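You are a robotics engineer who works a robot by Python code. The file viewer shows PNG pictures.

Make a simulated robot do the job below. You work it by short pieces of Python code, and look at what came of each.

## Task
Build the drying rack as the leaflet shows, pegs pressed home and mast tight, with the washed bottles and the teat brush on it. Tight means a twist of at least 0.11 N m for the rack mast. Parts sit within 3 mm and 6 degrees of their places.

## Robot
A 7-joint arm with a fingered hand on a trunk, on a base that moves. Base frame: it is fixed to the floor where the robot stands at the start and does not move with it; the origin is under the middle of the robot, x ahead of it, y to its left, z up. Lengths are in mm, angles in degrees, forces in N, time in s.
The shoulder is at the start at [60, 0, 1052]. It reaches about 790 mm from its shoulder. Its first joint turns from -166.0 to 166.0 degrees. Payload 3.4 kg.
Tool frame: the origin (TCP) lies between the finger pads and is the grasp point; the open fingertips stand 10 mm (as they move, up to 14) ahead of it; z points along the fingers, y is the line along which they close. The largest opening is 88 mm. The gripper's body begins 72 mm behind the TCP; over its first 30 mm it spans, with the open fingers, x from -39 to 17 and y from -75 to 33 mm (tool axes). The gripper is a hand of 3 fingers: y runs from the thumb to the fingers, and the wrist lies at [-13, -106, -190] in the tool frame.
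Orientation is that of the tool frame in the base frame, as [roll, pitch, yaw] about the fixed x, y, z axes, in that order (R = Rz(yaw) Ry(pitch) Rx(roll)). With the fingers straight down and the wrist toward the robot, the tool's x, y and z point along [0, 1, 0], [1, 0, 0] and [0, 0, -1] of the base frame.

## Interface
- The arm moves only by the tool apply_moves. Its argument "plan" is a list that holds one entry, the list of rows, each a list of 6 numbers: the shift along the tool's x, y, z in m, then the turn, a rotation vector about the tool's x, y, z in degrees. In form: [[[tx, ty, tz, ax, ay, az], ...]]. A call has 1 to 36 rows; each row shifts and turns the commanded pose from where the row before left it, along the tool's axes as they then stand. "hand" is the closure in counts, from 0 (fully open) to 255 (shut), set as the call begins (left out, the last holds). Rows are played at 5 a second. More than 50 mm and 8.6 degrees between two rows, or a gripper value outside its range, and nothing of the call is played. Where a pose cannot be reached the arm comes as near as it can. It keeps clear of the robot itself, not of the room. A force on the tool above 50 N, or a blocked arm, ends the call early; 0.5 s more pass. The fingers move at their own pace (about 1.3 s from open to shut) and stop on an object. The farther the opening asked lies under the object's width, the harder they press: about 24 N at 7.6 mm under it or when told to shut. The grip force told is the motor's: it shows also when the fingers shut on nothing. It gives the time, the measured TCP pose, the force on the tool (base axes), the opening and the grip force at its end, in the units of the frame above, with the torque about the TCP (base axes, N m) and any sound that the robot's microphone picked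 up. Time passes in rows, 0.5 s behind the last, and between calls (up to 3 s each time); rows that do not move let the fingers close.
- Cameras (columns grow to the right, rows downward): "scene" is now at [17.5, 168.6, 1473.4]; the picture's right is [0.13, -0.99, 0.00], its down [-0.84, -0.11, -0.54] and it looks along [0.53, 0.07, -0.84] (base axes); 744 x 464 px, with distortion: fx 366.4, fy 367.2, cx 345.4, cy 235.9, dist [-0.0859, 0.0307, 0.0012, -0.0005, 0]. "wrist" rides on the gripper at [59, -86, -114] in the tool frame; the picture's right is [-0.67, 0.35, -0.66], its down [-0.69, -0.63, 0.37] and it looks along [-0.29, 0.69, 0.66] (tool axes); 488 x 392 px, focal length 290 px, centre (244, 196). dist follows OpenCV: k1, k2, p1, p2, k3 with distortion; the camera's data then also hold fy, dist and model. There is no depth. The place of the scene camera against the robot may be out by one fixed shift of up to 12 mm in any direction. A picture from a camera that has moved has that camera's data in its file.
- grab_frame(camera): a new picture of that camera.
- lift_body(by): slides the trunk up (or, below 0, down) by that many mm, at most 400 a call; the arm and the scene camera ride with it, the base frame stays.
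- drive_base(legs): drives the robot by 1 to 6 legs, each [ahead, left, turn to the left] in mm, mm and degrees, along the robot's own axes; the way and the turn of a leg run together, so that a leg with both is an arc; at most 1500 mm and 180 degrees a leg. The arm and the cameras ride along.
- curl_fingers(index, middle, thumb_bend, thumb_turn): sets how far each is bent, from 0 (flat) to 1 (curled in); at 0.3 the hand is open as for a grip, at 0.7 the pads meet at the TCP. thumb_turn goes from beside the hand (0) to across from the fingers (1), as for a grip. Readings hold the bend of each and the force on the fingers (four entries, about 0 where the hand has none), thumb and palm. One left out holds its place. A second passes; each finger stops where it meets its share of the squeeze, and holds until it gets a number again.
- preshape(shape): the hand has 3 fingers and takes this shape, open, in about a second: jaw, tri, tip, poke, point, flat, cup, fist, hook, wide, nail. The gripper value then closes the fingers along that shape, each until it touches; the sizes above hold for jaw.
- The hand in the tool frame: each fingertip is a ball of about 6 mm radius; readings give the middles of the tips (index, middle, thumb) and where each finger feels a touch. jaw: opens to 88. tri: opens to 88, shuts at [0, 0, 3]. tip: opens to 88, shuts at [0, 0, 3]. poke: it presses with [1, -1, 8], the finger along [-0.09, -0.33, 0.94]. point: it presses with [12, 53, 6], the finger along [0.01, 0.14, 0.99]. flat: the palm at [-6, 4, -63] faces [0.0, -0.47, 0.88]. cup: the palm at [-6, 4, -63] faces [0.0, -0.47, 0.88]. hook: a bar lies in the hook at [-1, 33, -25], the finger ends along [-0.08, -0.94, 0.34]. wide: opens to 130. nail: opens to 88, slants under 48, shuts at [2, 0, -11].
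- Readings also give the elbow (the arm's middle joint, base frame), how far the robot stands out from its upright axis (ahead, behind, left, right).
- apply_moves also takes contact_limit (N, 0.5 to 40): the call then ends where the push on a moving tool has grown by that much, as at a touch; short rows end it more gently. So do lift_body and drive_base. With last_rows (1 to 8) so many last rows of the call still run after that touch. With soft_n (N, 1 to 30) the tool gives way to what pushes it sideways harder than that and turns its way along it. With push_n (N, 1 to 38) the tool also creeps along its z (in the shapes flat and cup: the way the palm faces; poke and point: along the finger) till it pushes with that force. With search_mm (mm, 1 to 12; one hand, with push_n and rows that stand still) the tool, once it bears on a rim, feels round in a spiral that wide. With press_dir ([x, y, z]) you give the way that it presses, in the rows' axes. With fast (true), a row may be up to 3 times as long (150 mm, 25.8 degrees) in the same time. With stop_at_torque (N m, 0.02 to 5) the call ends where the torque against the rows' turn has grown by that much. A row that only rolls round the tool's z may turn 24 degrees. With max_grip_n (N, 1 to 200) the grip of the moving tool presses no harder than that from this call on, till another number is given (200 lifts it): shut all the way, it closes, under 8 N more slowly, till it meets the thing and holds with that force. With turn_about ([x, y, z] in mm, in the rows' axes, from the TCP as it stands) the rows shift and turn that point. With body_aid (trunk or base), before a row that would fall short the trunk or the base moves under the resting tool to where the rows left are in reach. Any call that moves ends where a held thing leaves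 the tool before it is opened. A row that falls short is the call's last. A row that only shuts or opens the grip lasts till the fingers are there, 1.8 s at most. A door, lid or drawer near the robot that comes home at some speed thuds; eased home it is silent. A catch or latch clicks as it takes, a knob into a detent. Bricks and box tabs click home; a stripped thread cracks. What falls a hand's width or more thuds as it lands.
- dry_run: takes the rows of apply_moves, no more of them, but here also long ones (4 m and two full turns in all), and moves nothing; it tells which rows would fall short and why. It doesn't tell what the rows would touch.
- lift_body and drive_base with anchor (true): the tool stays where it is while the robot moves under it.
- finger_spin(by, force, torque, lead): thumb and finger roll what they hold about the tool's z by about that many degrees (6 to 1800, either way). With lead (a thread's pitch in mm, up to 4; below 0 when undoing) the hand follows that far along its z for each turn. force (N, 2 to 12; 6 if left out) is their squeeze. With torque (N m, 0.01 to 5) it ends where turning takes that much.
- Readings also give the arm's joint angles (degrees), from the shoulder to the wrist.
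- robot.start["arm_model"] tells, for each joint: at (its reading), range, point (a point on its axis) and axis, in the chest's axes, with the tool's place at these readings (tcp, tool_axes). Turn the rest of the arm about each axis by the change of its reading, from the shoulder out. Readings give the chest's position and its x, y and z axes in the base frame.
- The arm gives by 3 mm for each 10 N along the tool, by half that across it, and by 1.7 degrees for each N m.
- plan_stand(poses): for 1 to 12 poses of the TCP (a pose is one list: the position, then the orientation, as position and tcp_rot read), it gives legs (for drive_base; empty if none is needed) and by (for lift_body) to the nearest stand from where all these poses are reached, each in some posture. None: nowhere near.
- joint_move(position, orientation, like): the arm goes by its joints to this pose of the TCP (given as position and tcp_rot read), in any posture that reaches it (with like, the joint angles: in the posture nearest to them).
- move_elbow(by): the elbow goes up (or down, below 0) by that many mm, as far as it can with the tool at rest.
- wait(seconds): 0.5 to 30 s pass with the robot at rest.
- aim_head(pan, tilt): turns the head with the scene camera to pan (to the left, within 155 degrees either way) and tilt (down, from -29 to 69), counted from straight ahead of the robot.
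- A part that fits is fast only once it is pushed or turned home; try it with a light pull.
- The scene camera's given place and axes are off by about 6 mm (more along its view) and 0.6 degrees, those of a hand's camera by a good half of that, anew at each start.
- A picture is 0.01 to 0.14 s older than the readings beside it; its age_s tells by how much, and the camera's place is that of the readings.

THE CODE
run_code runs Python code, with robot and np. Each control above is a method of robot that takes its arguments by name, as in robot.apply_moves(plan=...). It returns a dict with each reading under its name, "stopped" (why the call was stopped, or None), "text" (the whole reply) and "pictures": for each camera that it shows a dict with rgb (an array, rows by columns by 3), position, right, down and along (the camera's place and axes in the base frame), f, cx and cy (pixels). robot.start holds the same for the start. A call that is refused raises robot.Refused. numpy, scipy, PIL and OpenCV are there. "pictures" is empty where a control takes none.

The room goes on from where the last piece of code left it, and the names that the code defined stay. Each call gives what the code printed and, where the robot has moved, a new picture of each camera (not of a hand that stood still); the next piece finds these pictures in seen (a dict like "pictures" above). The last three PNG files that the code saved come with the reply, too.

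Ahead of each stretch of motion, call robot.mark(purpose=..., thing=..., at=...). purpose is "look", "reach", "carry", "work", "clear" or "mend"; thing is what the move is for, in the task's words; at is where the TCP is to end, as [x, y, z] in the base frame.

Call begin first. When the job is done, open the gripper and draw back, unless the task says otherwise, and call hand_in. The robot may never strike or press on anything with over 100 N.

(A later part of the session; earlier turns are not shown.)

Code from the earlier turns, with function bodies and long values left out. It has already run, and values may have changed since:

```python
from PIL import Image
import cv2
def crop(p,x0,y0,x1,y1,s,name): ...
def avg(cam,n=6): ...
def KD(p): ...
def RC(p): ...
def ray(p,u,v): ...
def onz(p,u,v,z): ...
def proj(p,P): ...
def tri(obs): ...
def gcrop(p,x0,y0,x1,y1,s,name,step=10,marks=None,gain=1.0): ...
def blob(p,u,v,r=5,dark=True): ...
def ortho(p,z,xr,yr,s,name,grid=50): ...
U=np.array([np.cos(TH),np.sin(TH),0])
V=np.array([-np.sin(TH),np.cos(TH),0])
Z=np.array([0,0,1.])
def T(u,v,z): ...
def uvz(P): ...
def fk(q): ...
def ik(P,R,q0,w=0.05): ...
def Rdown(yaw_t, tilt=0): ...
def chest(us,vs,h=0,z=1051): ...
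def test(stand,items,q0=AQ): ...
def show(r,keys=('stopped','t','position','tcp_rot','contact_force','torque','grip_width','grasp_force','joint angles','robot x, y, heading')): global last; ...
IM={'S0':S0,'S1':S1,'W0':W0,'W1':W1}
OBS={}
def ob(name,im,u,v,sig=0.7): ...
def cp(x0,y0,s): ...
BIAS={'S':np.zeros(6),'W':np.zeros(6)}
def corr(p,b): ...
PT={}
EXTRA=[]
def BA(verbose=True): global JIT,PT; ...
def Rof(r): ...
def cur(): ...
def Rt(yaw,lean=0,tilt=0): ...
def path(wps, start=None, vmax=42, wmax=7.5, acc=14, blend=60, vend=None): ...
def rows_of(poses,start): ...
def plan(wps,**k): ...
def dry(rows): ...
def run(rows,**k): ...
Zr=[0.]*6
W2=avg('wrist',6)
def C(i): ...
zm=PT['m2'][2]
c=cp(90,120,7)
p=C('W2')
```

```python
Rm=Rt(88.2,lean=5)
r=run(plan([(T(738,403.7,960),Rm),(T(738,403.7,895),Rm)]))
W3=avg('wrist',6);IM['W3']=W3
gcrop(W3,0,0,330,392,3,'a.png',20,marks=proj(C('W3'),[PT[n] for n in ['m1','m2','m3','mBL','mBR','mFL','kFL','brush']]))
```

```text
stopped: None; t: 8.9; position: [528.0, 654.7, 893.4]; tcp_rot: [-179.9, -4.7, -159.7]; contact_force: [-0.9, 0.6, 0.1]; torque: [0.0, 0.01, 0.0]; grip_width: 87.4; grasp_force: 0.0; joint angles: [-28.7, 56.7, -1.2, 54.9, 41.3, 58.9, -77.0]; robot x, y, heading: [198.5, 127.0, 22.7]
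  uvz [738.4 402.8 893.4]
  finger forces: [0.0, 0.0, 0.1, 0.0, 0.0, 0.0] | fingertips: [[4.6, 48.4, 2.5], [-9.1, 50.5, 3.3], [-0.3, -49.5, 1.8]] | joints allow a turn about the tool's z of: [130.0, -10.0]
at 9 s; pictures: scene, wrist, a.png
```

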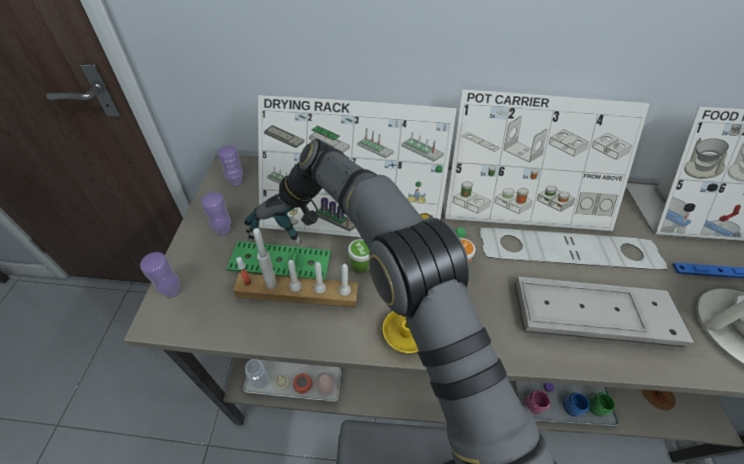

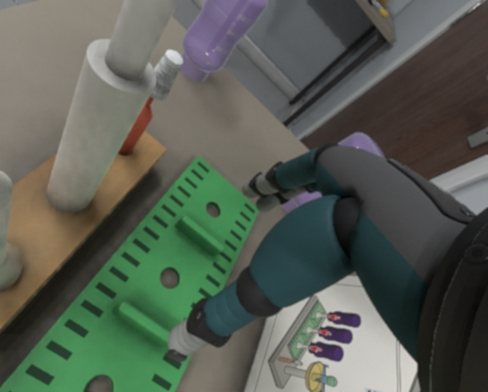

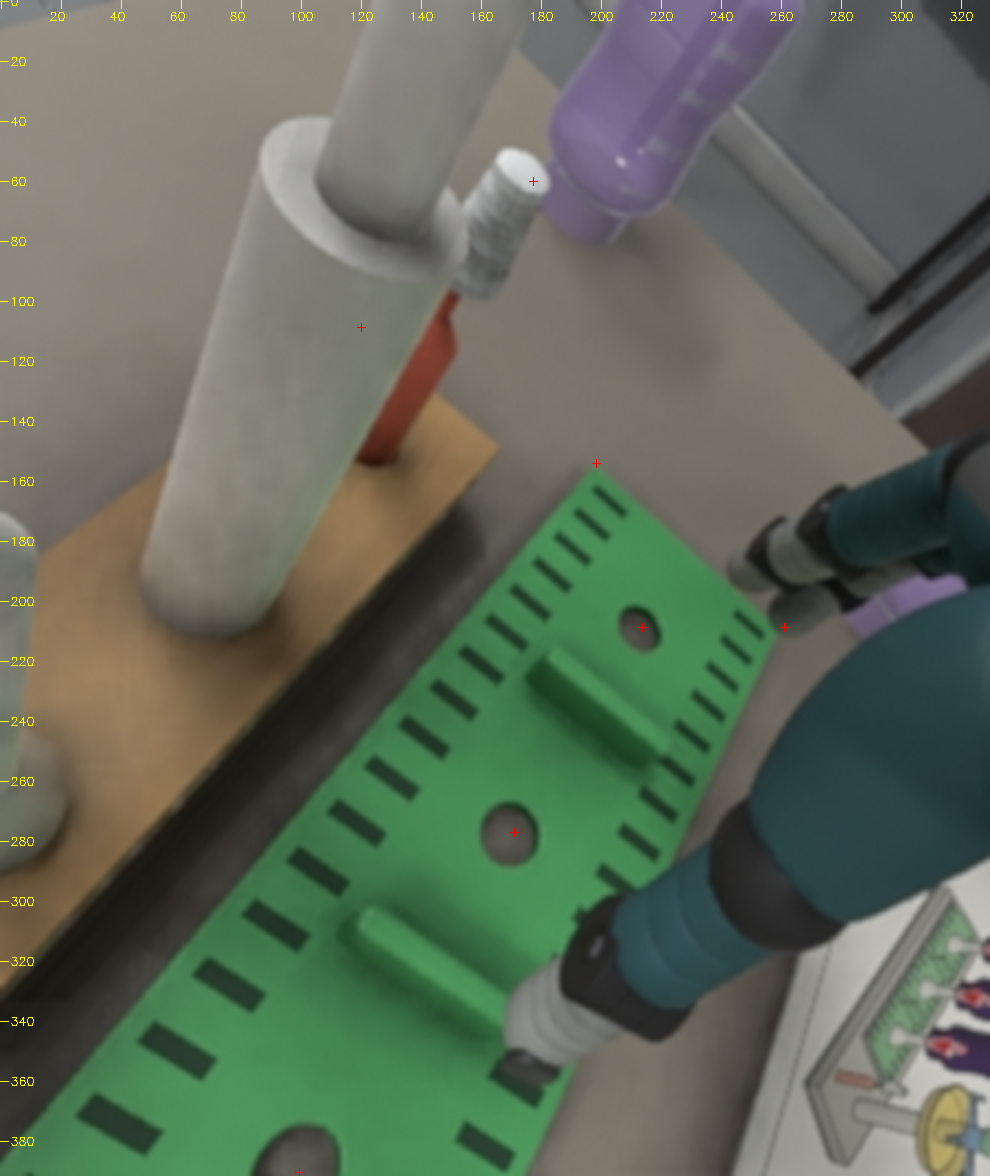

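```python
c=cp(0,0,3)
def gblob(p,u,v,r):
    a=p['rgb'].astype(float);g=a[...,1]-(a[...,0]+a[...,2])/2
    for _ in range(3):
        x0,y0=int(round(u))-r,int(round(v))-r;cc=g[y0:y0+2*r+1,x0:x0+2*r+1]
        w=np.clip((np.percentile(cc,80)*.75-cc)/(np.percentile(cc,80)*.5),0,1)
        yy,xx=np.mgrid[y0:y0+2*r+1,x0:x0+2*r+1];u,v=(w*xx).sum()/w.sum(),(w*yy).sum()/w.sum()
    return u,v
for n,a in {'m1':(640,628),'m2':(510,833)}.items(): ob(n,'W3',*c(*a),.4)
ob('mFL','W3',*c(594,466),.7);ob('kBL','W3',*c(500,447),.7);ob('brush','W3',*c(523,171),.5)
for i in ['S0','S1']: OBS['brush'][i]=OBS['brush'][i][:2]+(1.0,)
BA(['m1','m2','m3','p1','mast','brush','kBL'])
m=uvz(PT['m2'])
G=T(m[0]+.5,m[1],0)
r=run(plan([(G+Z*850,Rm)]))
r=run(plan([(G+Z*825,Rm)],vmax=3,acc=3),contact_limit=3)
```

```text
bias S [-2.26, -3.62, 5.62, 0.13, 0.0, -0.04] W [1.61, 2.94, -1.76, 0.1, 0.06, 0.33] 
 sd [1.44, 2.2, 2.36, 0.11, 0.11, 0.12, 1.88, 1.98, 2.12, 0.13, 0.12, 0.11]
S0 rms 0.30 []
S1 rms 0.23 []
W0 rms 0.22 []
W1 rms 0.25 []
W2 rms 0.20 []
W3 rms 0.20 []
m1       [740.6 475.5 818. ] [1.6 1.6 3.5]
m2       [738.3 403.  818. ] [1.6 1.3 3.5]
m3       [735.9 330.5 818. ] [1.6 1.3 3.5]
p1       [657.  348.8 927.7] [1.3 1.4 3.3]
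mast     [ 657.2  398.5 1011.2] [1.4 1.8 3.1]
brush    [656.8 449.3 923.7] [1.6 1.6 3.2]
kBL      [678.8 473.2 842. ] [2.6 5.1 6.8]
stopped: None; t: 9.9; position: [528.5, 654.5, 850.1]; tcp_rot: [-179.7, -5.2, -159.0]; contact_force: [-0.7, 0.3, -0.3]; torque: [0.03, 0.0, 0.02]; grip_width: 87.4; grasp_force: 0.0; joint angles: [-28.0, 61.9, 0.2, 53.9, 41.7, 56.0, -80.1]; robot x, y, heading: [198.5, 127.1, 22.7]
  uvz [738.7 402.4 850.1]
  finger forces: [0.0, 0.0, 0.0, 0.0, 0.1, 0.1] | fingertips: [[4.6, 48.4, 2.5], [-9.1, 50.5, 3.3], [-0.3, -49.5, 1.8]] | joints allow a turn about the tool's z of: [130.0, -10.0]
stopped: stopped in row 8: the force on the tool changed by as much as was asked; the commanded pose now lies on the row's line, as far along as the tool got; t: 11.9; position: [528.8, 656.1, 835.6]; tcp_rot: [179.8, -5.2, -159.4]; contact_force: [-0.9, -0.3, 0.1]; torque: [0.01, -0.02, 0.02]; grip_width: 88.0; grasp_force: 0.0; joint angles: [-27.4, 63.4, 1.2, 54.1, 42.3, 54.3, -81.4]; robot x, y, heading: [198.5, 127.0, 22.7]
  uvz [739.6 403.8 835.6]
  finger forces: [0.0, 0.0, 0.0, 0.2, 0.1, 0.0] | fingertips: [[4.6, 48.4, 2.5], [-9.1, 50.5, 3.3], [-0.9, -51.1, 0.8]] | joints allow a turn about the tool's z of: [130.0, -10.0] | stopped in row 8: the force on the tool changed by as much as was asked; the commanded pose now lies on the row's line, as far along as the tool got
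at 12 s; pictures: scene, wrist
```

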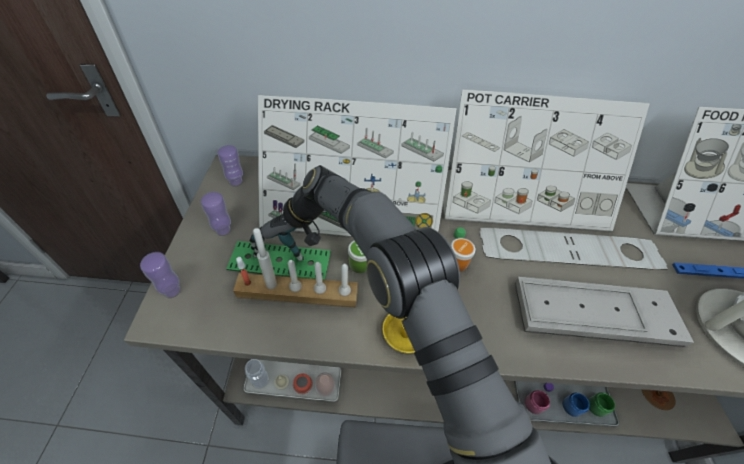

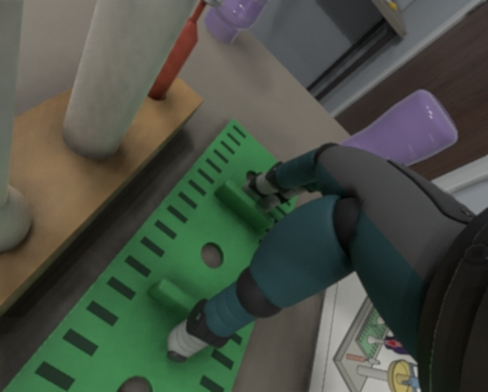

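```python
print(r['text'])
W4=avg('wrist',6);IM['W4']=W4
P,R=cur();tips=[P+R@np.array(t) for t in last['fingertips']]
print([uvz(t) for t in tips])
gcrop(W4,100,150,310,392,5,'a.png',10,marks=proj(C('W4'),[PT[n] for n in ['m1','m2','m3']]+tips),gain=1.6)
S2=avg('scene',8);gcrop(S2,220,200,340,300,10,'b.png',10,marks=proj(corr(S2,BIAS['S']),tips),gain=1.3)
```

```text
t: 11.9
position: [528.8, 656.1, 835.6]
tcp_rot: [179.8, -5.2, -159.4]
contact_force: [-0.9, -0.3, 0.1]
torque: [0.01, -0.02, 0.02]
grip_width: 88.0
grasp_force: 0.0
shape: jaw
bend: [0.3, 0.3, 0.3, 0.97]
finger forces: [0.0, 0.0, 0.0, 0.2, 0.1, 0.0]
fingertips: [[4.6, 48.4, 2.5], [-9.1, 50.5, 3.3], [-0.9, -51.1, 0.8]]
joint angles: [-27.4, 63.4, 1.2, 54.1, 42.3, 54.3, -81.4]
elbow: [411.9, 337.0, 1138.1]
joints allow a turn about the tool's z of: [130.0, -10.0]
trunk travel left (down, up): [-524.0, 66.0]
robot x, y, heading: [198.5, 127.0, 22.7]
stands out: [579.0, 265.0, 425.0, 261.0]
chest position: [196.6, 126.1, 1050.1]
chest axes: [[0.9228, 0.3854, 0.0], [-0.3854, 0.9228, -0.0011], [-0.0004, 0.001, 1.0]]
head pan, tilt: [5.0, 50.0]
stopped in row 8: the force on the tool changed by as much as was asked; the commanded pose now lies on the row's line, as far along as the tool got
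[array([736.4, 452.3, 833.7]), array([750.1, 454. , 831.7]), array([738.7, 352.7, 834.5])]
at 12 s; pictures: a.png, b.png
```

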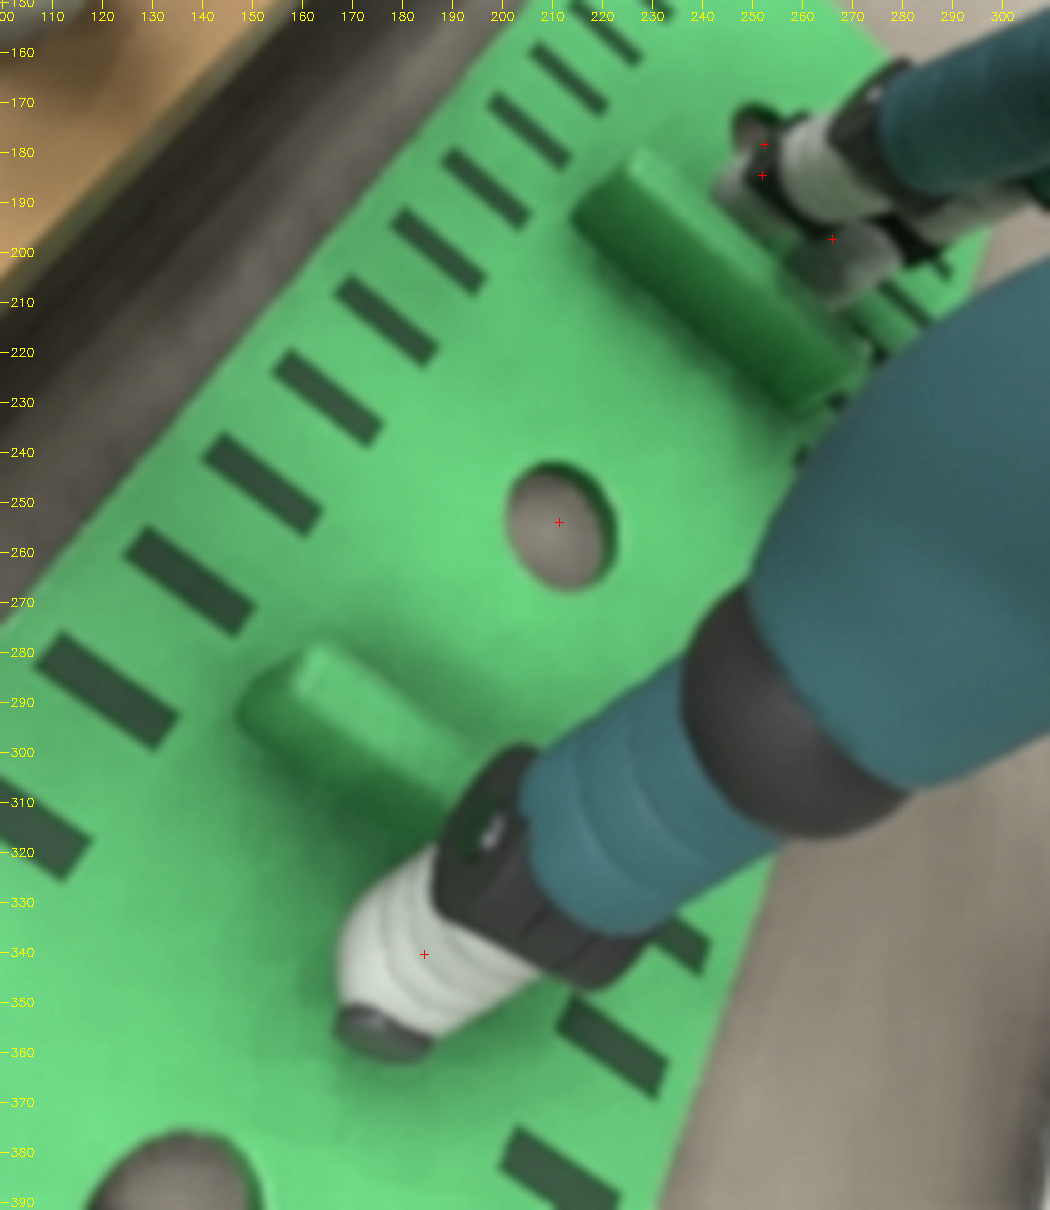

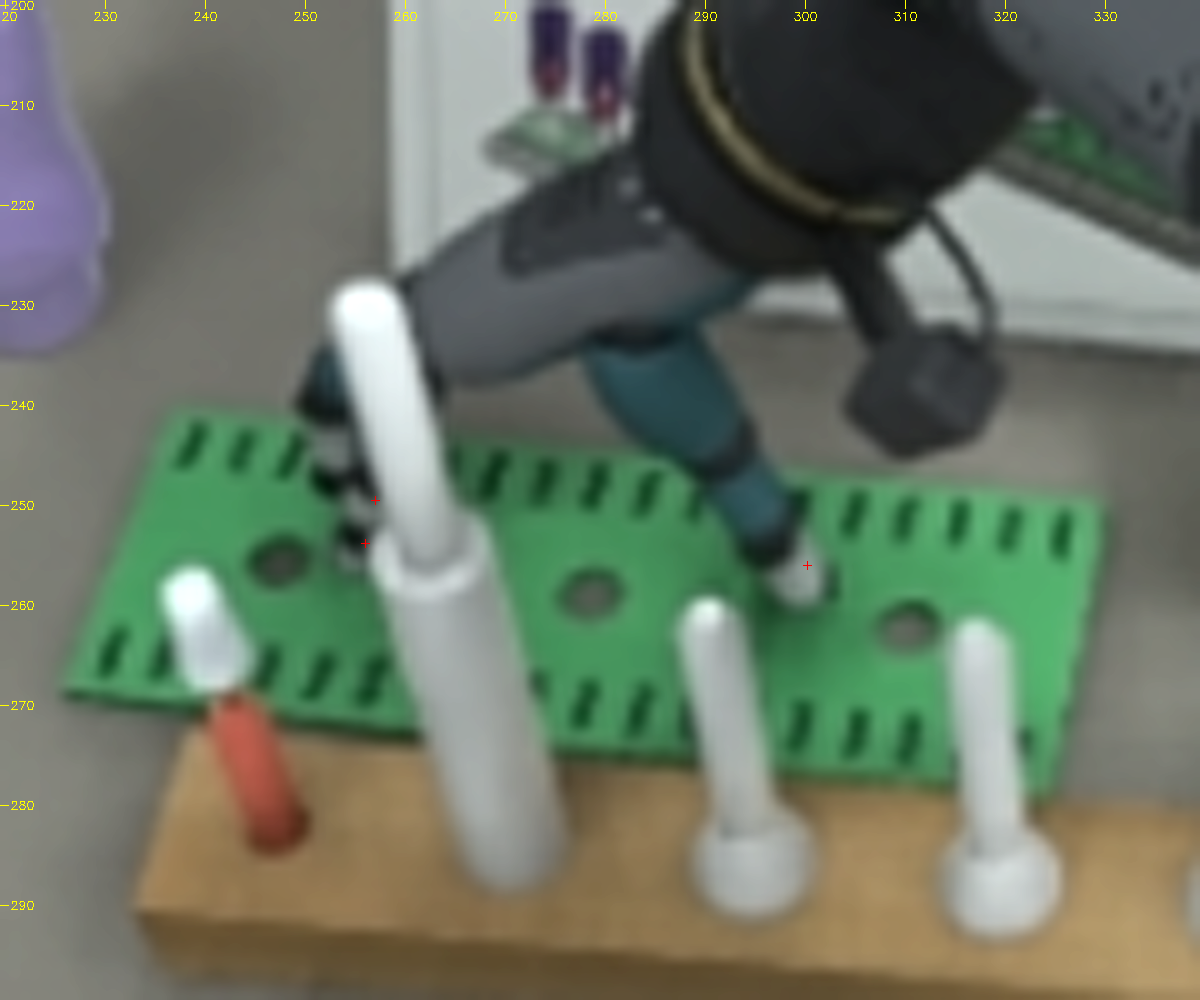

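```python
r=run([Zr]*6,push_n=2,hand=0);print(r['text'])
```

```text
stopped: None; t: 13.6; position: [528.6, 655.8, 835.5]; tcp_rot: [179.7, -5.2, -159.4]; contact_force: [1.7, -0.9, 2.5]; torque: [0.13, 0.01, -0.02]; grip_width: 88.0; grasp_force: 0.0; joint angles: [-27.3, 63.3, 1.3, 54.4, 42.4, 54.0, -81.6]; robot x, y, heading: [198.5, 127.0, 22.7]
  uvz [739.3 403.6 835.5]
  mean force: [0.0, -0.24, 1.87] | finger forces: [0.0, 2.7, 0.1, 0.0, 0.1, 0.1] | fingertips: [[4.6, 48.4, 2.5], [-9.1, 50.5, 3.3], [-0.1, -50.0, 0.6]] | touch: [-, [-12.9, 53.7, 10.8], -] | joints allow a turn about the tool's z of: [130.0, -10.0]
t: 13.6
position: [528.6, 655.8, 835.5]
tcp_rot: [179.7, -5.2, -159.4]
contact_force: [1.7, -0.9, 2.5]
mean force: [0.0, -0.24, 1.87]
torque: [0.13, 0.01, -0.02]
grip_width: 88.0
grasp_force: 0.0
shape: jaw
bend: [0.3, 0.3, 0.3, 0.97]
finger forces: [0.0, 2.7, 0.1, 0.0, 0.1, 0.1]
fingertips: [[4.6, 48.4, 2.5], [-9.1, 50.5, 3.3], [-0.1, -50.0, 0.6]]
touch: [-, [-12.9, 53.7, 10.8], -]
joint angles: [-27.3, 63.3, 1.3, 54.4, 42.4, 54.0, -81.6]
elbow: [411.9, 337.0, 1138.1]
joints allow a turn about the tool's z of: [130.0, -10.0]
trunk travel left (down, up): [-524.0, 66.0]
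robot x, y, heading: [198.5, 127.0, 22.7]
stands out: [578.0, 265.0, 425.0, 261.0]
chest position: [196.5, 125.9, 1050.2]
chest axes: [[0.9228, 0.3853, 0.0001], [-0.3853, 0.9228, -0.0009], [-0.0005, 0.0008, 1.0]]
head pan, tilt: [5.0, 50.0]
at 14 s; pictures: scene, wrist
```

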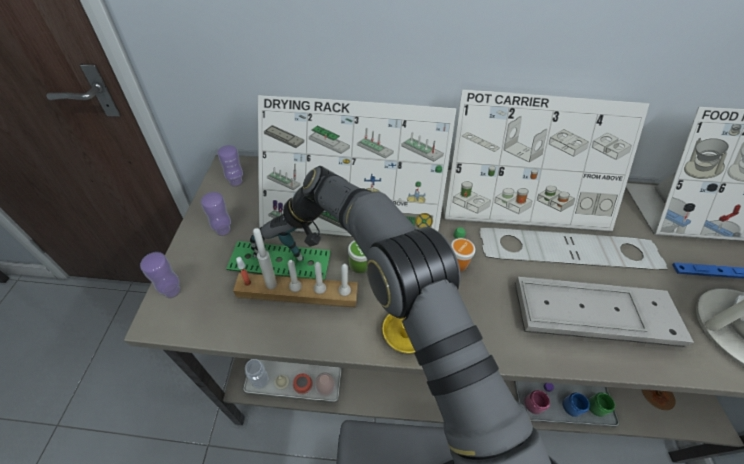

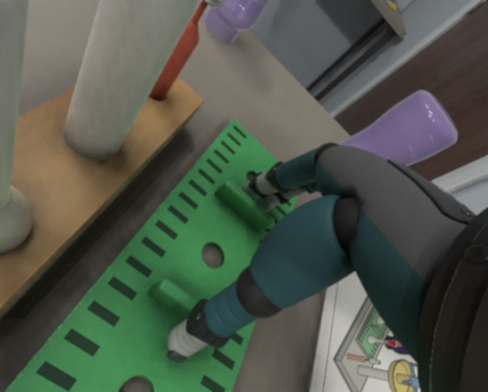

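```python
EXTRA.append(lambda X,b:(X['m2'][2]-823.8)/.7)
ob('m2','W4',*cp(100,150,5)(562,526),.4)
robot.mark(purpose='reach',thing='green mat',at=list(map(float,last['position'])))
r=run([[0,0,-0.0005,0,0,0]]+[Zr]*4,push_n=1.5,hand=255,max_grip_n=14)
BA(['m1','m2','m3','p1','p2','p3','mast','brush','h1','h2','h3','hm','hb','cardR'])
```

```text
stopped: None; t: 15.2; position: [527.3, 655.9, 835.7]; tcp_rot: [179.7, -5.2, -159.3]; contact_force: [0.3, -0.6, 2.7]; torque: [0.1, 0.02, 0.03]; grip_width: 72.6; grasp_force: 13.8; joint angles: [-27.3, 63.4, 1.3, 54.3, 42.3, 54.0, -81.6]; robot x, y, heading: [198.5, 127.0, 22.7]
  uvz [738.2 404.2 835.7]
  mean force: [0.28, -0.47, 1.87] | finger forces: [8.7, 6.2, 0.1, 0.0, 14.3, 0.0] | fingertips: [[5.4, 41.2, 2.9], [-8.7, 42.3, 3.6], [0.5, -44.7, 1.4]] | touch: [[5.3, 37.7, 0.8], [-10.2, 39.4, 4.5], [0.5, -39.3, -4.0]] | joints allow a turn about the tool's z of: [130.0, -10.0]
bias S [-2.48, -6.04, 3.13, 0.17, -0.03, -0.08] W [4.02, 0.38, -4.66, 0.14, 0.04, 0.29] 
 sd [1.41, 1.74, 1.97, 0.11, 0.1, 0.12, 1.31, 1.22, 1.31, 0.12, 0.12, 0.1]
S0 rms 0.31 []
S1 rms 0.23 []
W0 rms 0.22 []
W1 rms 0.25 []
W2 rms 0.20 []
W3 rms 0.25 []
W4 rms 0.16 []
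m1       [739.8 475.2 823.5] [1.4 1.5 0.8]
m2       [737.6 402.9 823.6] [1.4 1.3 0.7]
m3       [735.3 330.7 823.5] [1.4 1.3 0.8]
p1       [656.6 349.  932.7] [1.2 1.4 1.5]
p2       [657.  298.9 932.7] [1.2 1.2 1.5]
p3       [657.  248.5 932.7] [1.2 1.2 1.5]
mast     [ 656.7  398.5 1015.9] [1.3 1.8 1.4]
brush    [656.3 449.2 928.6] [1.5 1.6 1.5]
h1       [ 664.2 -164.1  845. ] [1.5 1.5 1.6]
h2       [ 661.9 -236.2  845.1] [1.7 1.5 1.6]
h3       [ 660.  -308.3  845.1] [1.8 1.6 1.6]
hm       [ 679.6 -395.1  845.1] [2.  1.8 1.6]
hb       [ 616.8 -403.3  845.2] [2.  1.7 1.6]
cardR    [ 836.1 -425.1  822.1] [3.  2.2 1.8]
at 15 s; pictures: scene, wrist
```

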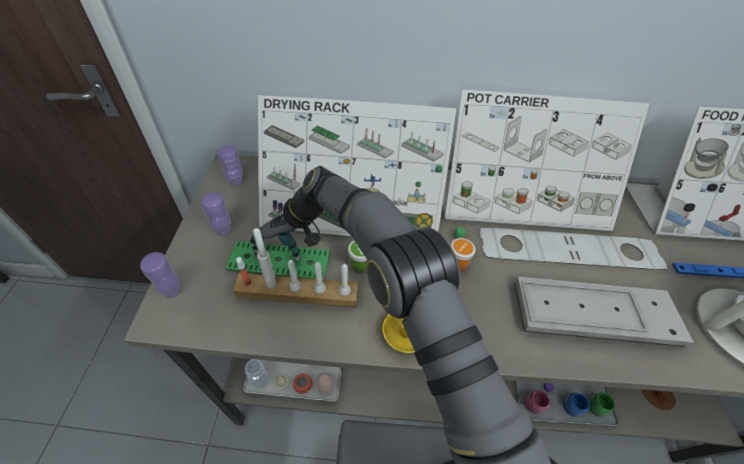

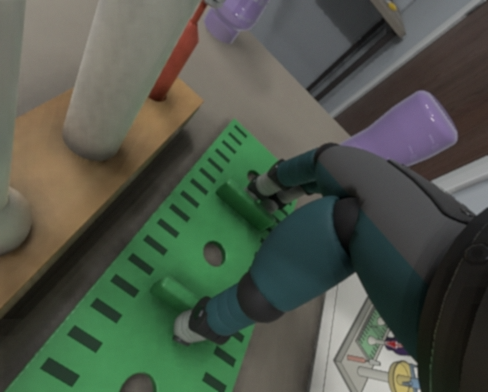

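```python
W5=avg('wrist',4)
robot.mark(purpose='carry',thing='green mat',at=T(662,-236,857).tolist())
P,R=cur()
ps,st=path([(P+Z*125,Rm),(T(735,120,975),Rm),(T(680,-150,960),Rm),(T(668,-215,935),Rm)],acc=10,blend=70)
rows=rows_of(ps,st);dry(rows+plan([(T(662,-236,857),Rm)],start=ps[-1]))
```

```text
27 rows: every row is in reach
fingertips at the last pose, as now bent (base frame): [[682.0, 72.0, 855.0], [695.0, 77.0, 854.0], [717.0, -7.0, 856.0]]
at 15 s; pictures: scene, wrist
```

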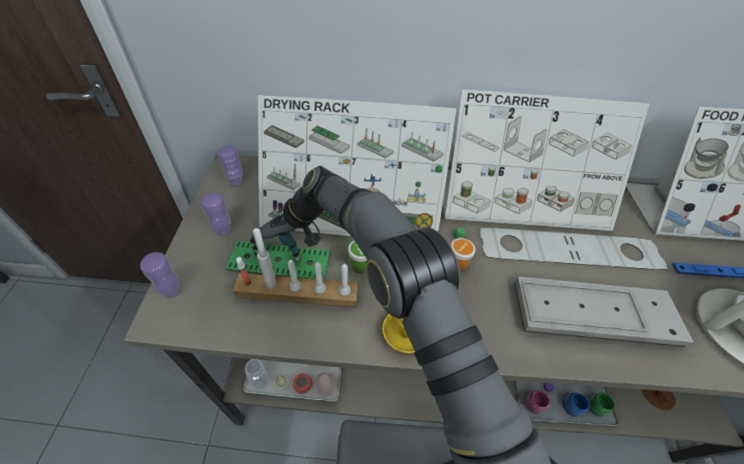

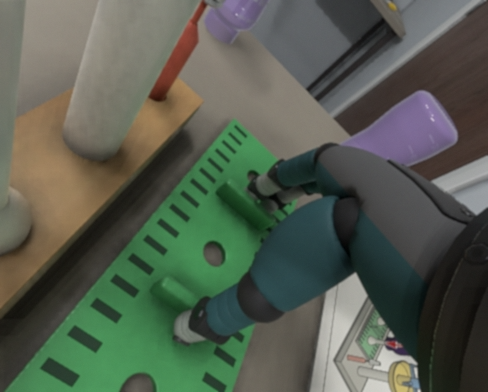

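```python
r=run(plan([(P+Z*45,Rm)],acc=6))
W6=avg('wrist',4)
Image.fromarray(np.hstack([W5['rgb'],W6['rgb']])).resize((1952,784),Image.BICUBIC).save('a.png')
```

```text
stopped: None; t: 16.6; position: [528.5, 655.6, 879.7]; tcp_rot: [-179.5, -4.9, -159.4]; contact_force: [0.1, 0.2, -0.7]; torque: [-0.01, 0.01, 0.0]; grip_width: 72.5; grasp_force: 14.0; joint angles: [-28.0, 58.7, 0.2, 54.0, 40.2, 58.0, -77.2]; robot x, y, heading: [198.5, 127.1, 22.7]
  uvz [739.2 403.4 879.7]
  finger forces: [8.9, 5.4, 0.0, 0.0, 14.3, 0.0] | fingertips: [[5.4, 41.2, 2.9], [-8.7, 42.3, 3.6], [0.5, -44.7, 1.4]] | touch: [[5.3, 37.5, 1.3], [-9.3, 37.7, 3.2], [0.6, -40.1, -3.8]] | joints allow a turn about the tool's z of: [130.0, -10.0]
at 17 s; pictures: scene, wrist, a.png
```

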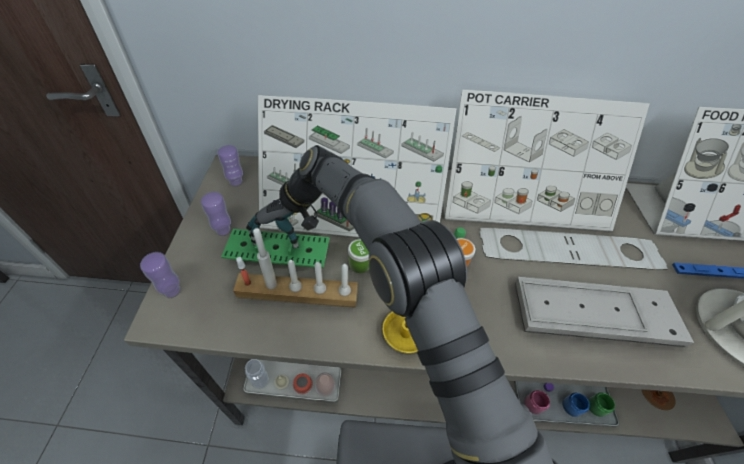

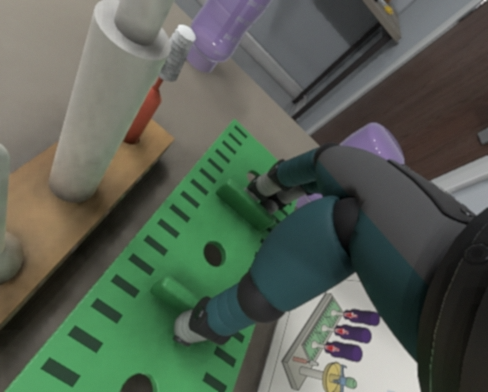

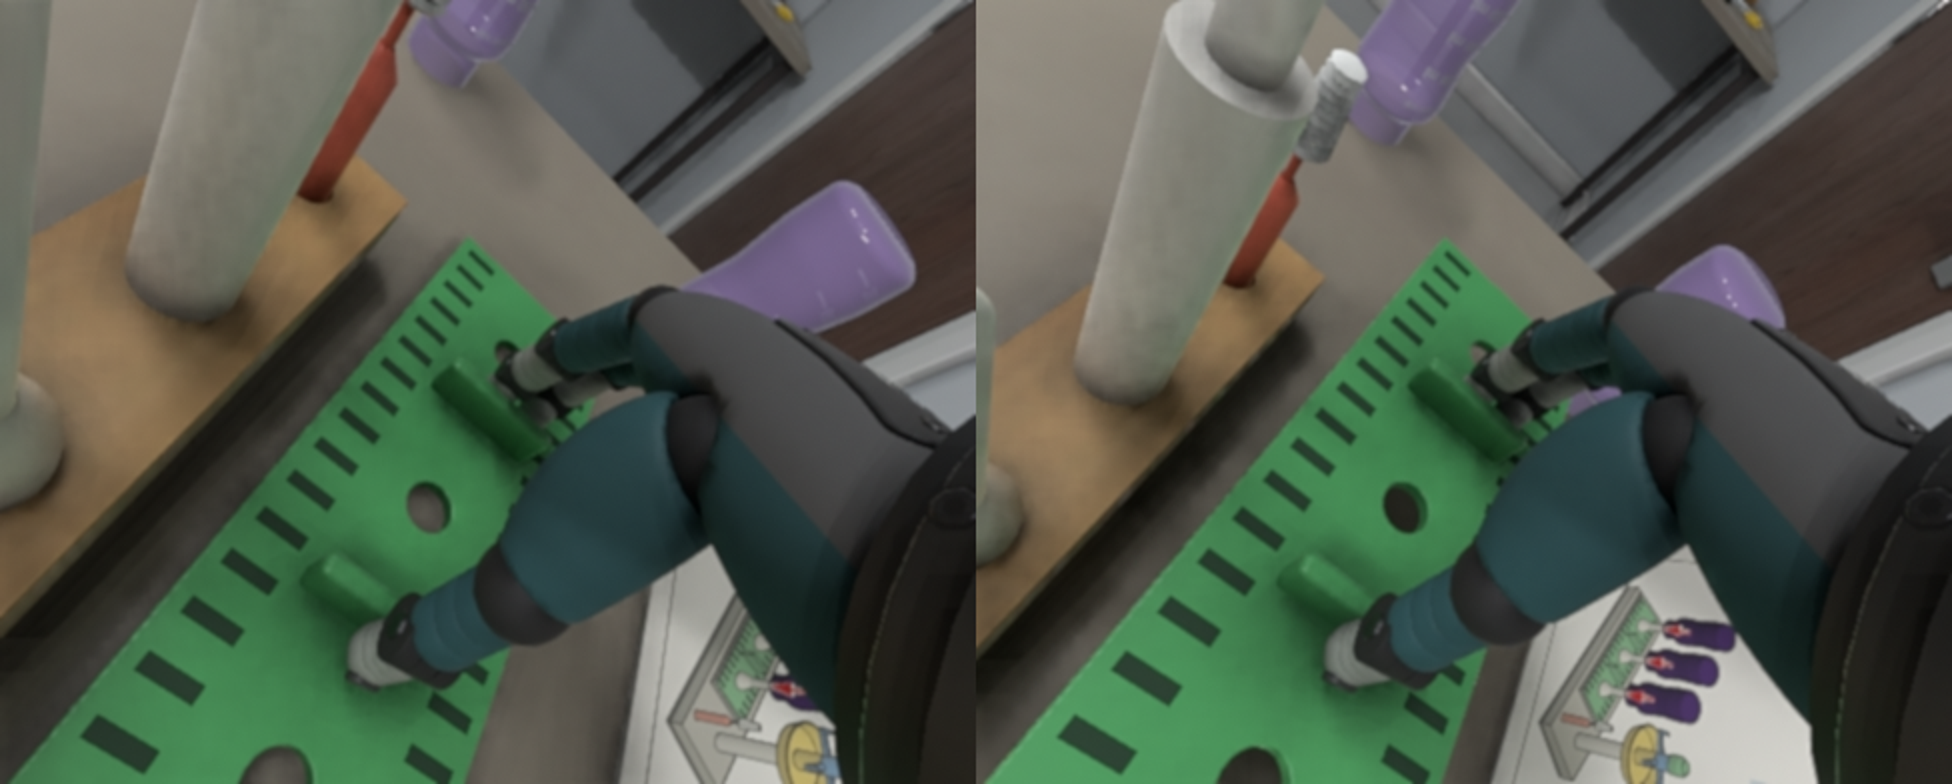

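```python
PG,RG=P.copy(),R.copy()   # grip pose of the mat
r=run(plan([(P+Z*125,Rm),(T(735,120,965),Rm),(T(715,-236,940),Rm)],acc=10,blend=70))
W7=avg('wrist',6);IM['W7']=W7
gcrop(W7,0,0,330,392,3,'a.png',20,marks=proj(C('W7'),[PT[n] for n in ['h1','h2','h3','bFL','bBL']]))
```

```text
stopped: None; t: 21.0; position: [737.9, 90.8, 940.4]; tcp_rot: [179.5, -5.1, -159.2]; contact_force: [0.0, -0.2, -0.2]; torque: [0.02, 0.01, 0.0]; grip_width: 71.8; grasp_force: 14.4; joint angles: [36.9, 75.5, -6.0, 13.4, 35.7, 115.7, -117.4]; robot x, y, heading: [198.5, 127.1, 22.7]
  uvz [ 716.5 -198.5  940.4]
  finger forces: [9.4, 5.1, 0.0, 0.0, 14.2, 0.0] | fingertips: [[5.6, 41.2, 3.3], [-8.7, 42.3, 3.6], [0.5, -44.7, 1.4]] | touch: [[5.2, 36.7, 0.6], [-9.1, 38.7, 2.4], [-0.5, -40.1, -3.3]] | out of reach, approached as far as the arm can: row 19 (row 19: joint 6 at its end (1 is at the shoulder); short by 13.0 mm and 0.0 degrees) | joints allow a turn about the tool's z of: [0.0, 0.0]
at 21 s; pictures: scene, wrist, a.png
```

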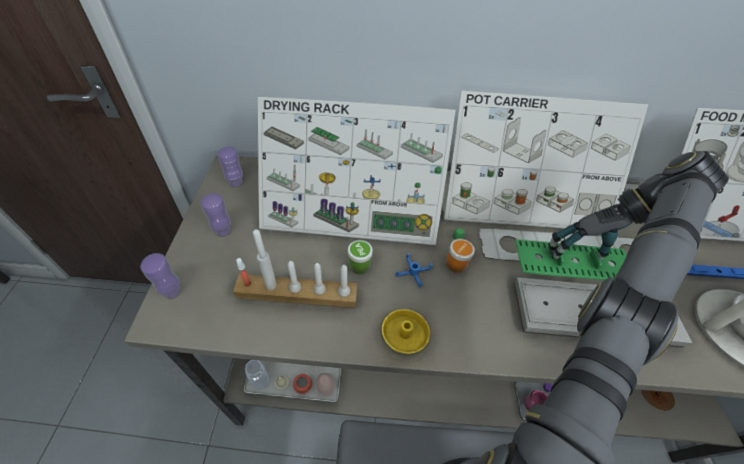

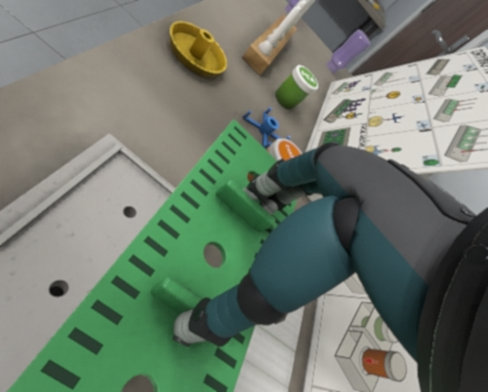

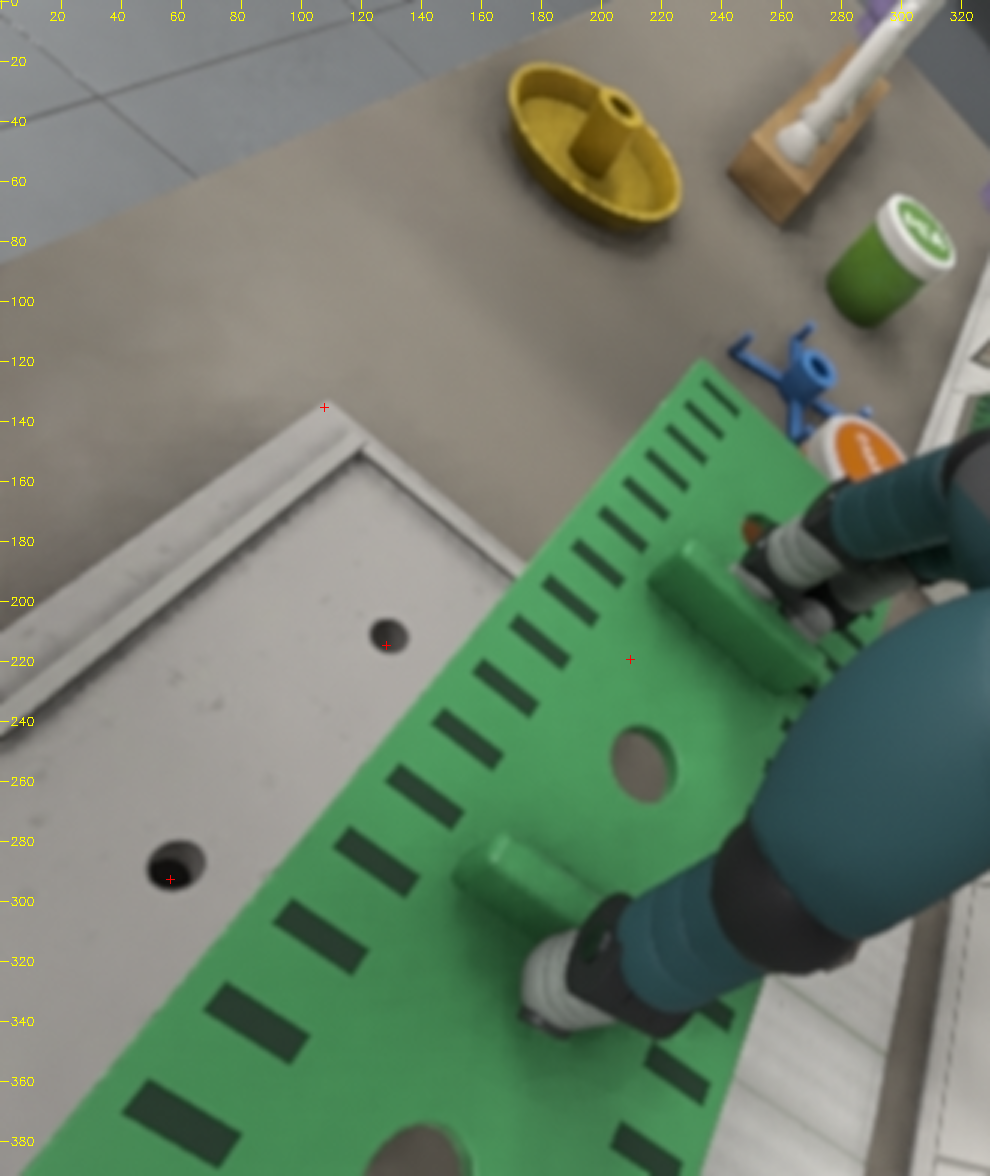

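```python
c=cp(0,0,3)
for n,a in {'h1':(389,636),'h2':(176,865)}.items(): ob(n,'W7',*c(*a),.4)
for n,a in {'bFL':(328,400),'dish':(621,106),'cross':(820,368),'pea':(924,230),'kFR':(729,171),'kBR':(806,192),'crossB':(867,412),'crossL':(811,327),'crossF':(749,336)}.items(): ob(n,'W7',*c(*a),.7)
BA(['m2','p1','p2','p3','mast','h1','h2','h3','hm','hb','dish','cross','crossB','crossL','crossF','crossR'])
zb=PT['h1'][2]
ims=[ortho(C('W7'),zb+0,(600,780),(0,170),4,None,20),ortho(C('W1'),zb+0,(600,780),(0,170),4,None,20)]
def orthoT(p,z,ur,vr,s,grid=10,gain=1,marks=None):
    us=np.arange(ur[1],ur[0],-1/s);vs=np.arange(vr[1],vr[0],-1/s)
    Vv,Uu=np.meshgrid(vs,us)
    P=Uu.ravel()[:,None]*U+Vv.ravel()[:,None]*V+Z*z
    uv=proj(p,P).reshape(Uu.shape+(2,)).astype(np.float32)
    im=cv2.remap(p['rgb'],uv[...,0],uv[...,1],cv2.INTER_CUBIC)
    im=np.ascontiguousarray(np.clip(im*float(gain),0,255).astype(np.uint8))
    for x in range(int(np.ceil(ur[0]/grid)*grid),int(ur[1]),grid):
        r=int((ur[1]-x)*s);cv2.line(im,(0,r),(10,r),(255,255,0),1);cv2.putText(im,str(x),(12,r+4),0,0.4,(255,255,0),1)
    for y in range(int(np.ceil(vr[0]/grid)*grid),int(vr[1]),grid):
        c=int((vr[1]-y)*s);cv2.line(im,(c,0),(c,10),(255,255,0),1);cv2.putText(im,str(y),(c-14,22),0,0.4,(255,255,0),1)
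    for m in (marks or []): cv2.drawMarker(im,(int((vr[1]-m[1])*s),int((ur[1]-m[0])*s)),(255,0,0),cv2.MARKER_CROSS,11,1)
    return im
def save(n,*ims,ax=0): Image.fromarray(np.concatenate(ims,ax)).save(n)
save('a.png',orthoT(C('W7'),zb,(595,730),(-370,-100),4,20),orthoT(C('W1'),zb,(595,730),(-370,-100),4,20))
IM['W5']=W5
save('b.png',orthoT(C('W5'),PT['m2'][2],(680,790),(280,530),5,20,1.4,[uvz(PT[n]) for n in ['m1','m2','m3','mFL']]))
```

```text
bias S [-2.45, -5.26, 4.38, 0.17, 0.01, -0.04] W [2.88, 0.41, -6.04, 0.06, 0.08, 0.33] 
 sd [1.3, 1.66, 1.51, 0.11, 0.09, 0.06, 0.99, 0.81, 0.88, 0.1, 0.09, 0.07]
S0 rms 0.34 []
S1 rms 0.25 []
W0 rms 0.22 []
W1 rms 0.27 []
W2 rms 0.28 []
W3 rms 0.23 []
W4 rms 0.21 []
W7 rms 3.63 [('kFR', 11.9), ('kBR', 2.1)]
m2       [736.6 401.6 823.7] [0.5 0.9 0.7]
p1       [655.5 347.9 932.9] [0.6 1.1 1.5]
p2       [655.7 297.9 932.9] [0.6 0.8 1.5]
p3       [655.6 247.5 932.9] [0.6 0.6 1.5]
mast     [ 655.6  397.3 1016.2] [0.7 1.5 1.4]
h1       [ 662.2 -163.2  846. ] [0.5 0.5 1.3]
h2       [ 659.9 -235.1  846.1] [0.5 0.5 1.3]
h3       [ 657.8 -307.   846.1] [0.7 0.6 1.3]
hm       [ 677.3 -393.6  846.1] [0.8 0.7 1.3]
hb       [ 614.7 -401.7  846.1] [0.9 0.7 1.3]
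dish     [585.5 121.5 856. ] [0.8 0.7 1.5]
cross    [735.7 100.6 841.4] [0.8 0.8 1.5]
crossB   [772.  113.8 835.1] [0.9 1.1 1.7]
crossL   [722.5 137.7 835. ] [1.  1.2 1.7]
crossF   [698.   87.8 835.4] [1.  1.4 1.8]
crossR   [748.1  64.1 834.4] [1.5 1.4 2.7]
at 21 s; pictures: a.png, b.png
```

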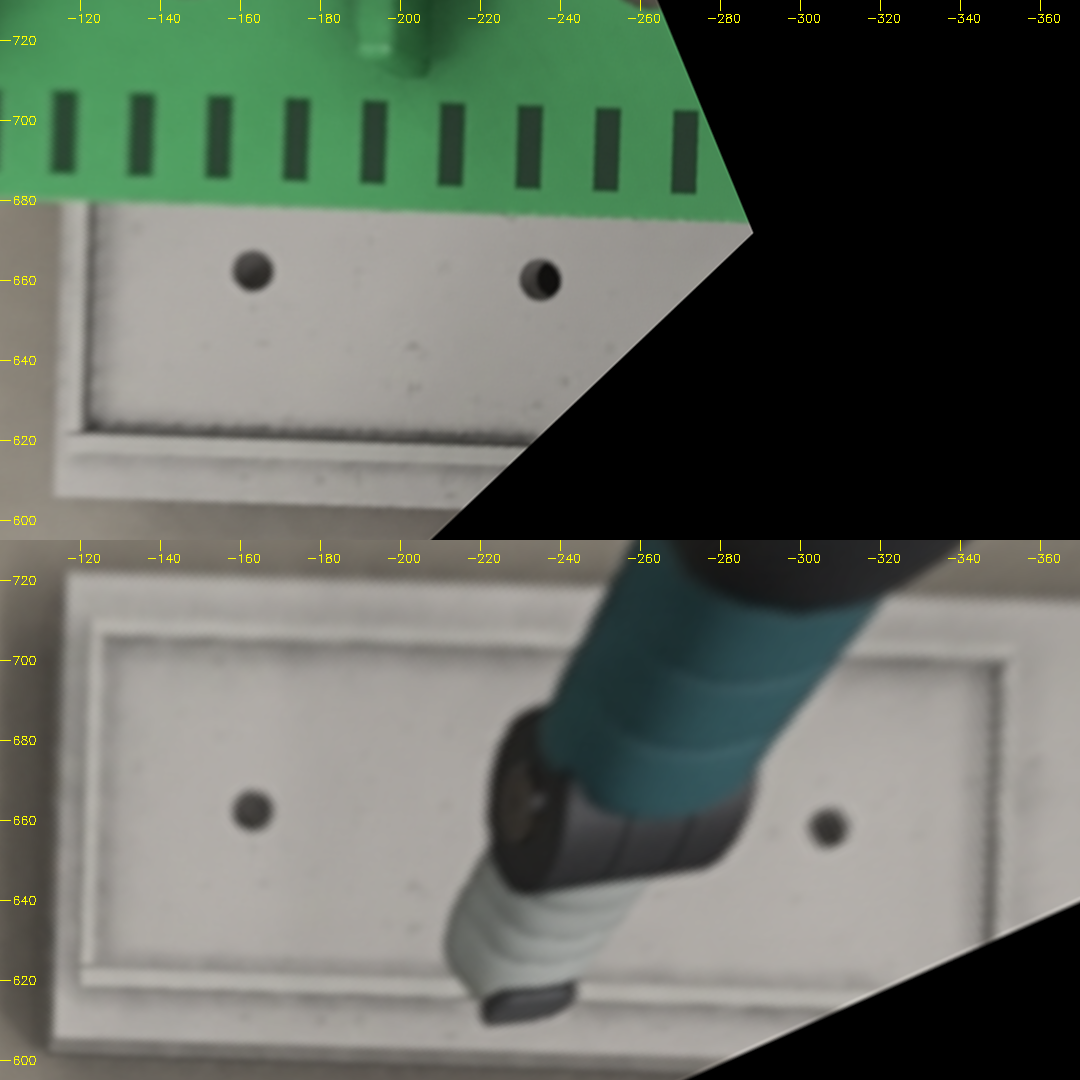

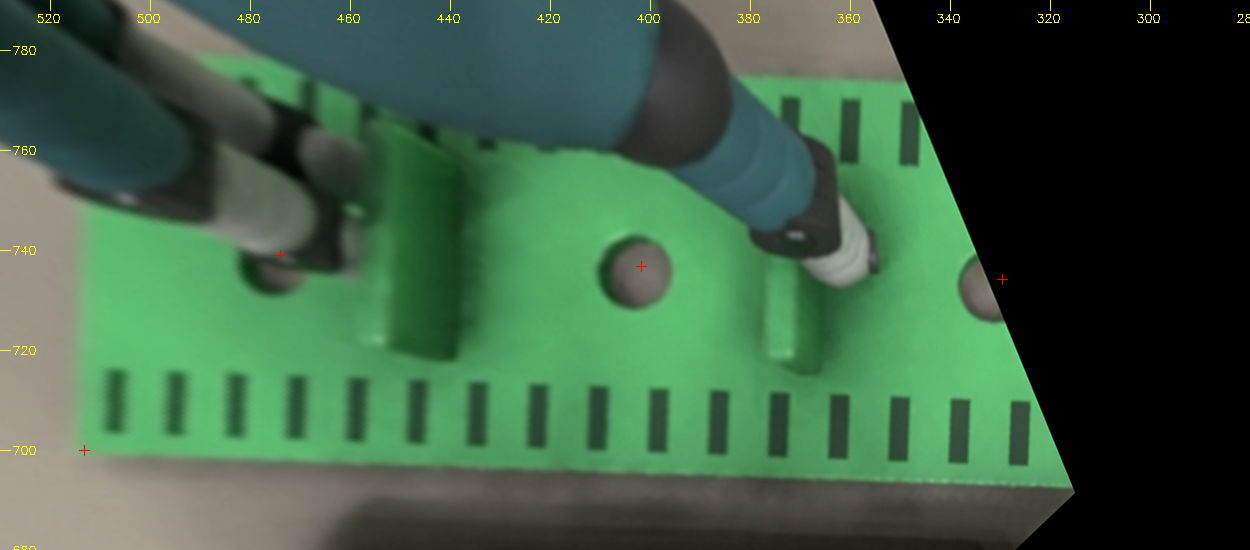

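```python
del OBS['kFR']['W7']
BA(['m2','h1','h2','h3','hm','hb'])
P,R=cur()
def onplane(p,u,v,P0,n):
    o,d=ray(p,u,v);return o+d*((P0-o)@n)/(d@n)
n_t=RG.T@Z;m2_t=RG.T@(T(735.7,403,PT['m2'][2])-PG)
def edgepts(p,a,b,n=30,w=5,f=None):
    a=np.array(a,float);b=np.array(b,float);d=(b-a)/np.linalg.norm(b-a);nn=np.array([-d[1],d[0]])
    im=p['rgb'].astype(np.float32);g=f(im) if f else im.mean(2);out=[]
    for t in np.linspace(0,1,n):
        q=a+(b-a)*t;s=np.arange(-w,w+.01,.25);xy=(q+s[:,None]*nn).astype(np.float32)
        pr=cv2.remap(g,xy[None,:,0],xy[None,:,1],cv2.INTER_LINEAR)[0];gr=np.abs(np.gradient(pr));gr=np.clip(gr-.4*gr.max(),0,None)
        out.append(q+nn*(s@gr)/gr.sum())
    return np.array(out)
green=lambda im:im[...,1]-(im[...,0]+im[...,2])/2
for nm,(Pq,Rq) in {'W5':(PG,RG),'W7':(P,R)}.items():
    p=corr(IM[nm],BIAS['W']);E=edgepts(p,(22,374),(225,129),f=green)
    Et=np.array([Rq.T@(onplane(p,*e,Pq+Rq@m2_t,Rq@n_t)-Pq) for e in E])
    k=np.polyfit(Et[:,1],Et[:,0],1);hh=Rq.T@(onplane(p,*gblob(IM[nm],214,254,17),Pq+Rq@m2_t,Rq@n_t)-Pq)
    print(nm,'edge slope deg %.2f x0 %.1f'%(np.degrees(k[0]),k[1]),'hole',hh,np.std(Et[:,0]-np.polyval(k,Et[:,1])))
print(m2_t,n_t*100)
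d=PT['h1']-PT['h3'];yb=np.degrees(np.arctan2(d@V,d@U));print('base yaw',yb)
```

```text
bias S [-2.92, -5.21, 5.16, 0.14, 0.04, 0.0] W [2.44, 0.29, -5.68, -0.01, 0.06, 0.34] 
 sd [1.29, 1.65, 1.48, 0.11, 0.09, 0.06, 0.96, 0.81, 0.87, 0.09, 0.09, 0.07]
S0 rms 0.35 []
S1 rms 0.23 []
W0 rms 0.21 []
W1 rms 0.27 []
W2 rms 0.20 []
W3 rms 0.26 []
W4 rms 0.21 []
W7 rms 0.26 []
m2       [736.2 401.3 823.6] [0.5 0.9 0.7]
h1       [ 662.  -163.2  845.2] [0.5 0.5 1.3]
h2       [ 659.7 -235.1  845.2] [0.5 0.5 1.3]
h3       [ 657.5 -307.   845.3] [0.7 0.6 1.3]
hm       [ 676.9 -393.6  845.3] [0.8 0.7 1.3]
hb       [ 614.3 -401.6  845.3] [0.9 0.7 1.3]
W5 edge slope deg -0.26 x0 41.6 hole [ 2.2 -2.2 12.3] 0.06804787489694603
W7 edge slope deg -0.10 x0 41.9 hole [ 2.9 -3.  12.4] 0.06874992482652408
[ 1.3 -1.3 12.2] [  9.1   0.5 -99.6]
base yaw 88.19936878968336
at 21 s; pictures: none, as the robot has not moved
```

```python
def dry(rows):
    r=robot.dry_run(plan=[rows]);ok=r['text'].startswith('every row')
    if not ok: print(len(rows),'rows:',r['text'])
    return ok
def go(wps,pk={},**k):
    rows=plan(wps,**pk)
    if dry(rows): return run(rows,**k)
    raise RuntimeError('not in reach')
m2_t=np.array([2.1,-2.3,12.3]);Rp=Rt(88.3,lean=5.2)
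TP=PT['h2']+Z*3-Rp@m2_t;print(uvz(TP))
robot.mark(purpose='carry',thing='green mat',at=TP.tolist())
r=go([(TP+Z*35+V*4,Rp),(TP+Z*8,Rp)],dict(acc=8,blend=30))
W8=avg('wrist',6);IM['W8']=W8;P,R=cur()
print('mat centre',uvz(P+R@m2_t),'normal',uvz(R@n_t)*100,'yaw',np.degrees(np.arctan2(R[:,1]@V,R[:,1]@U)))
save('a.png',orthoT(C('W8'),PT['h2'][2]+3,(595,730),(-350,-100),5,20,1.2,[uvz(PT[n]) for n in ['h1','h2','h3','bFL']]))
```

```text
[ 662.9 -232.9  860.3]
stopped: None; t: 23.6; position: [699.5, 38.4, 865.3]; tcp_rot: [-180.0, -5.0, -159.4]; contact_force: [0.6, 0.6, 0.0]; torque: [0.03, 0.0, 0.05]; grip_width: 71.8; grasp_force: 14.2; joint angles: [40.6, 64.4, -7.4, 47.9, 29.8, 98.1, -135.6]; robot x, y, heading: [198.5, 127.0, 22.7]
  uvz [ 660.9 -232.2  865.3]
  finger forces: [9.4, 5.0, 0.1, 0.0, 14.4, 0.0] | fingertips: [[5.6, 41.2, 3.3], [-8.7, 42.3, 3.6], [0.5, -44.7, 1.4]] | touch: [[4.8, 38.0, 1.0], [-8.4, 38.1, 3.3], [0.1, -39.7, -2.5]] | joints allow a turn about the tool's z of: [270.0, -20.0]
mat centre [ 657.7 -234.4  853.2] normal [ -0.3   0.5 100. ] yaw 88.10000000000001
at 24 s; pictures: scene, wrist, a.png
```

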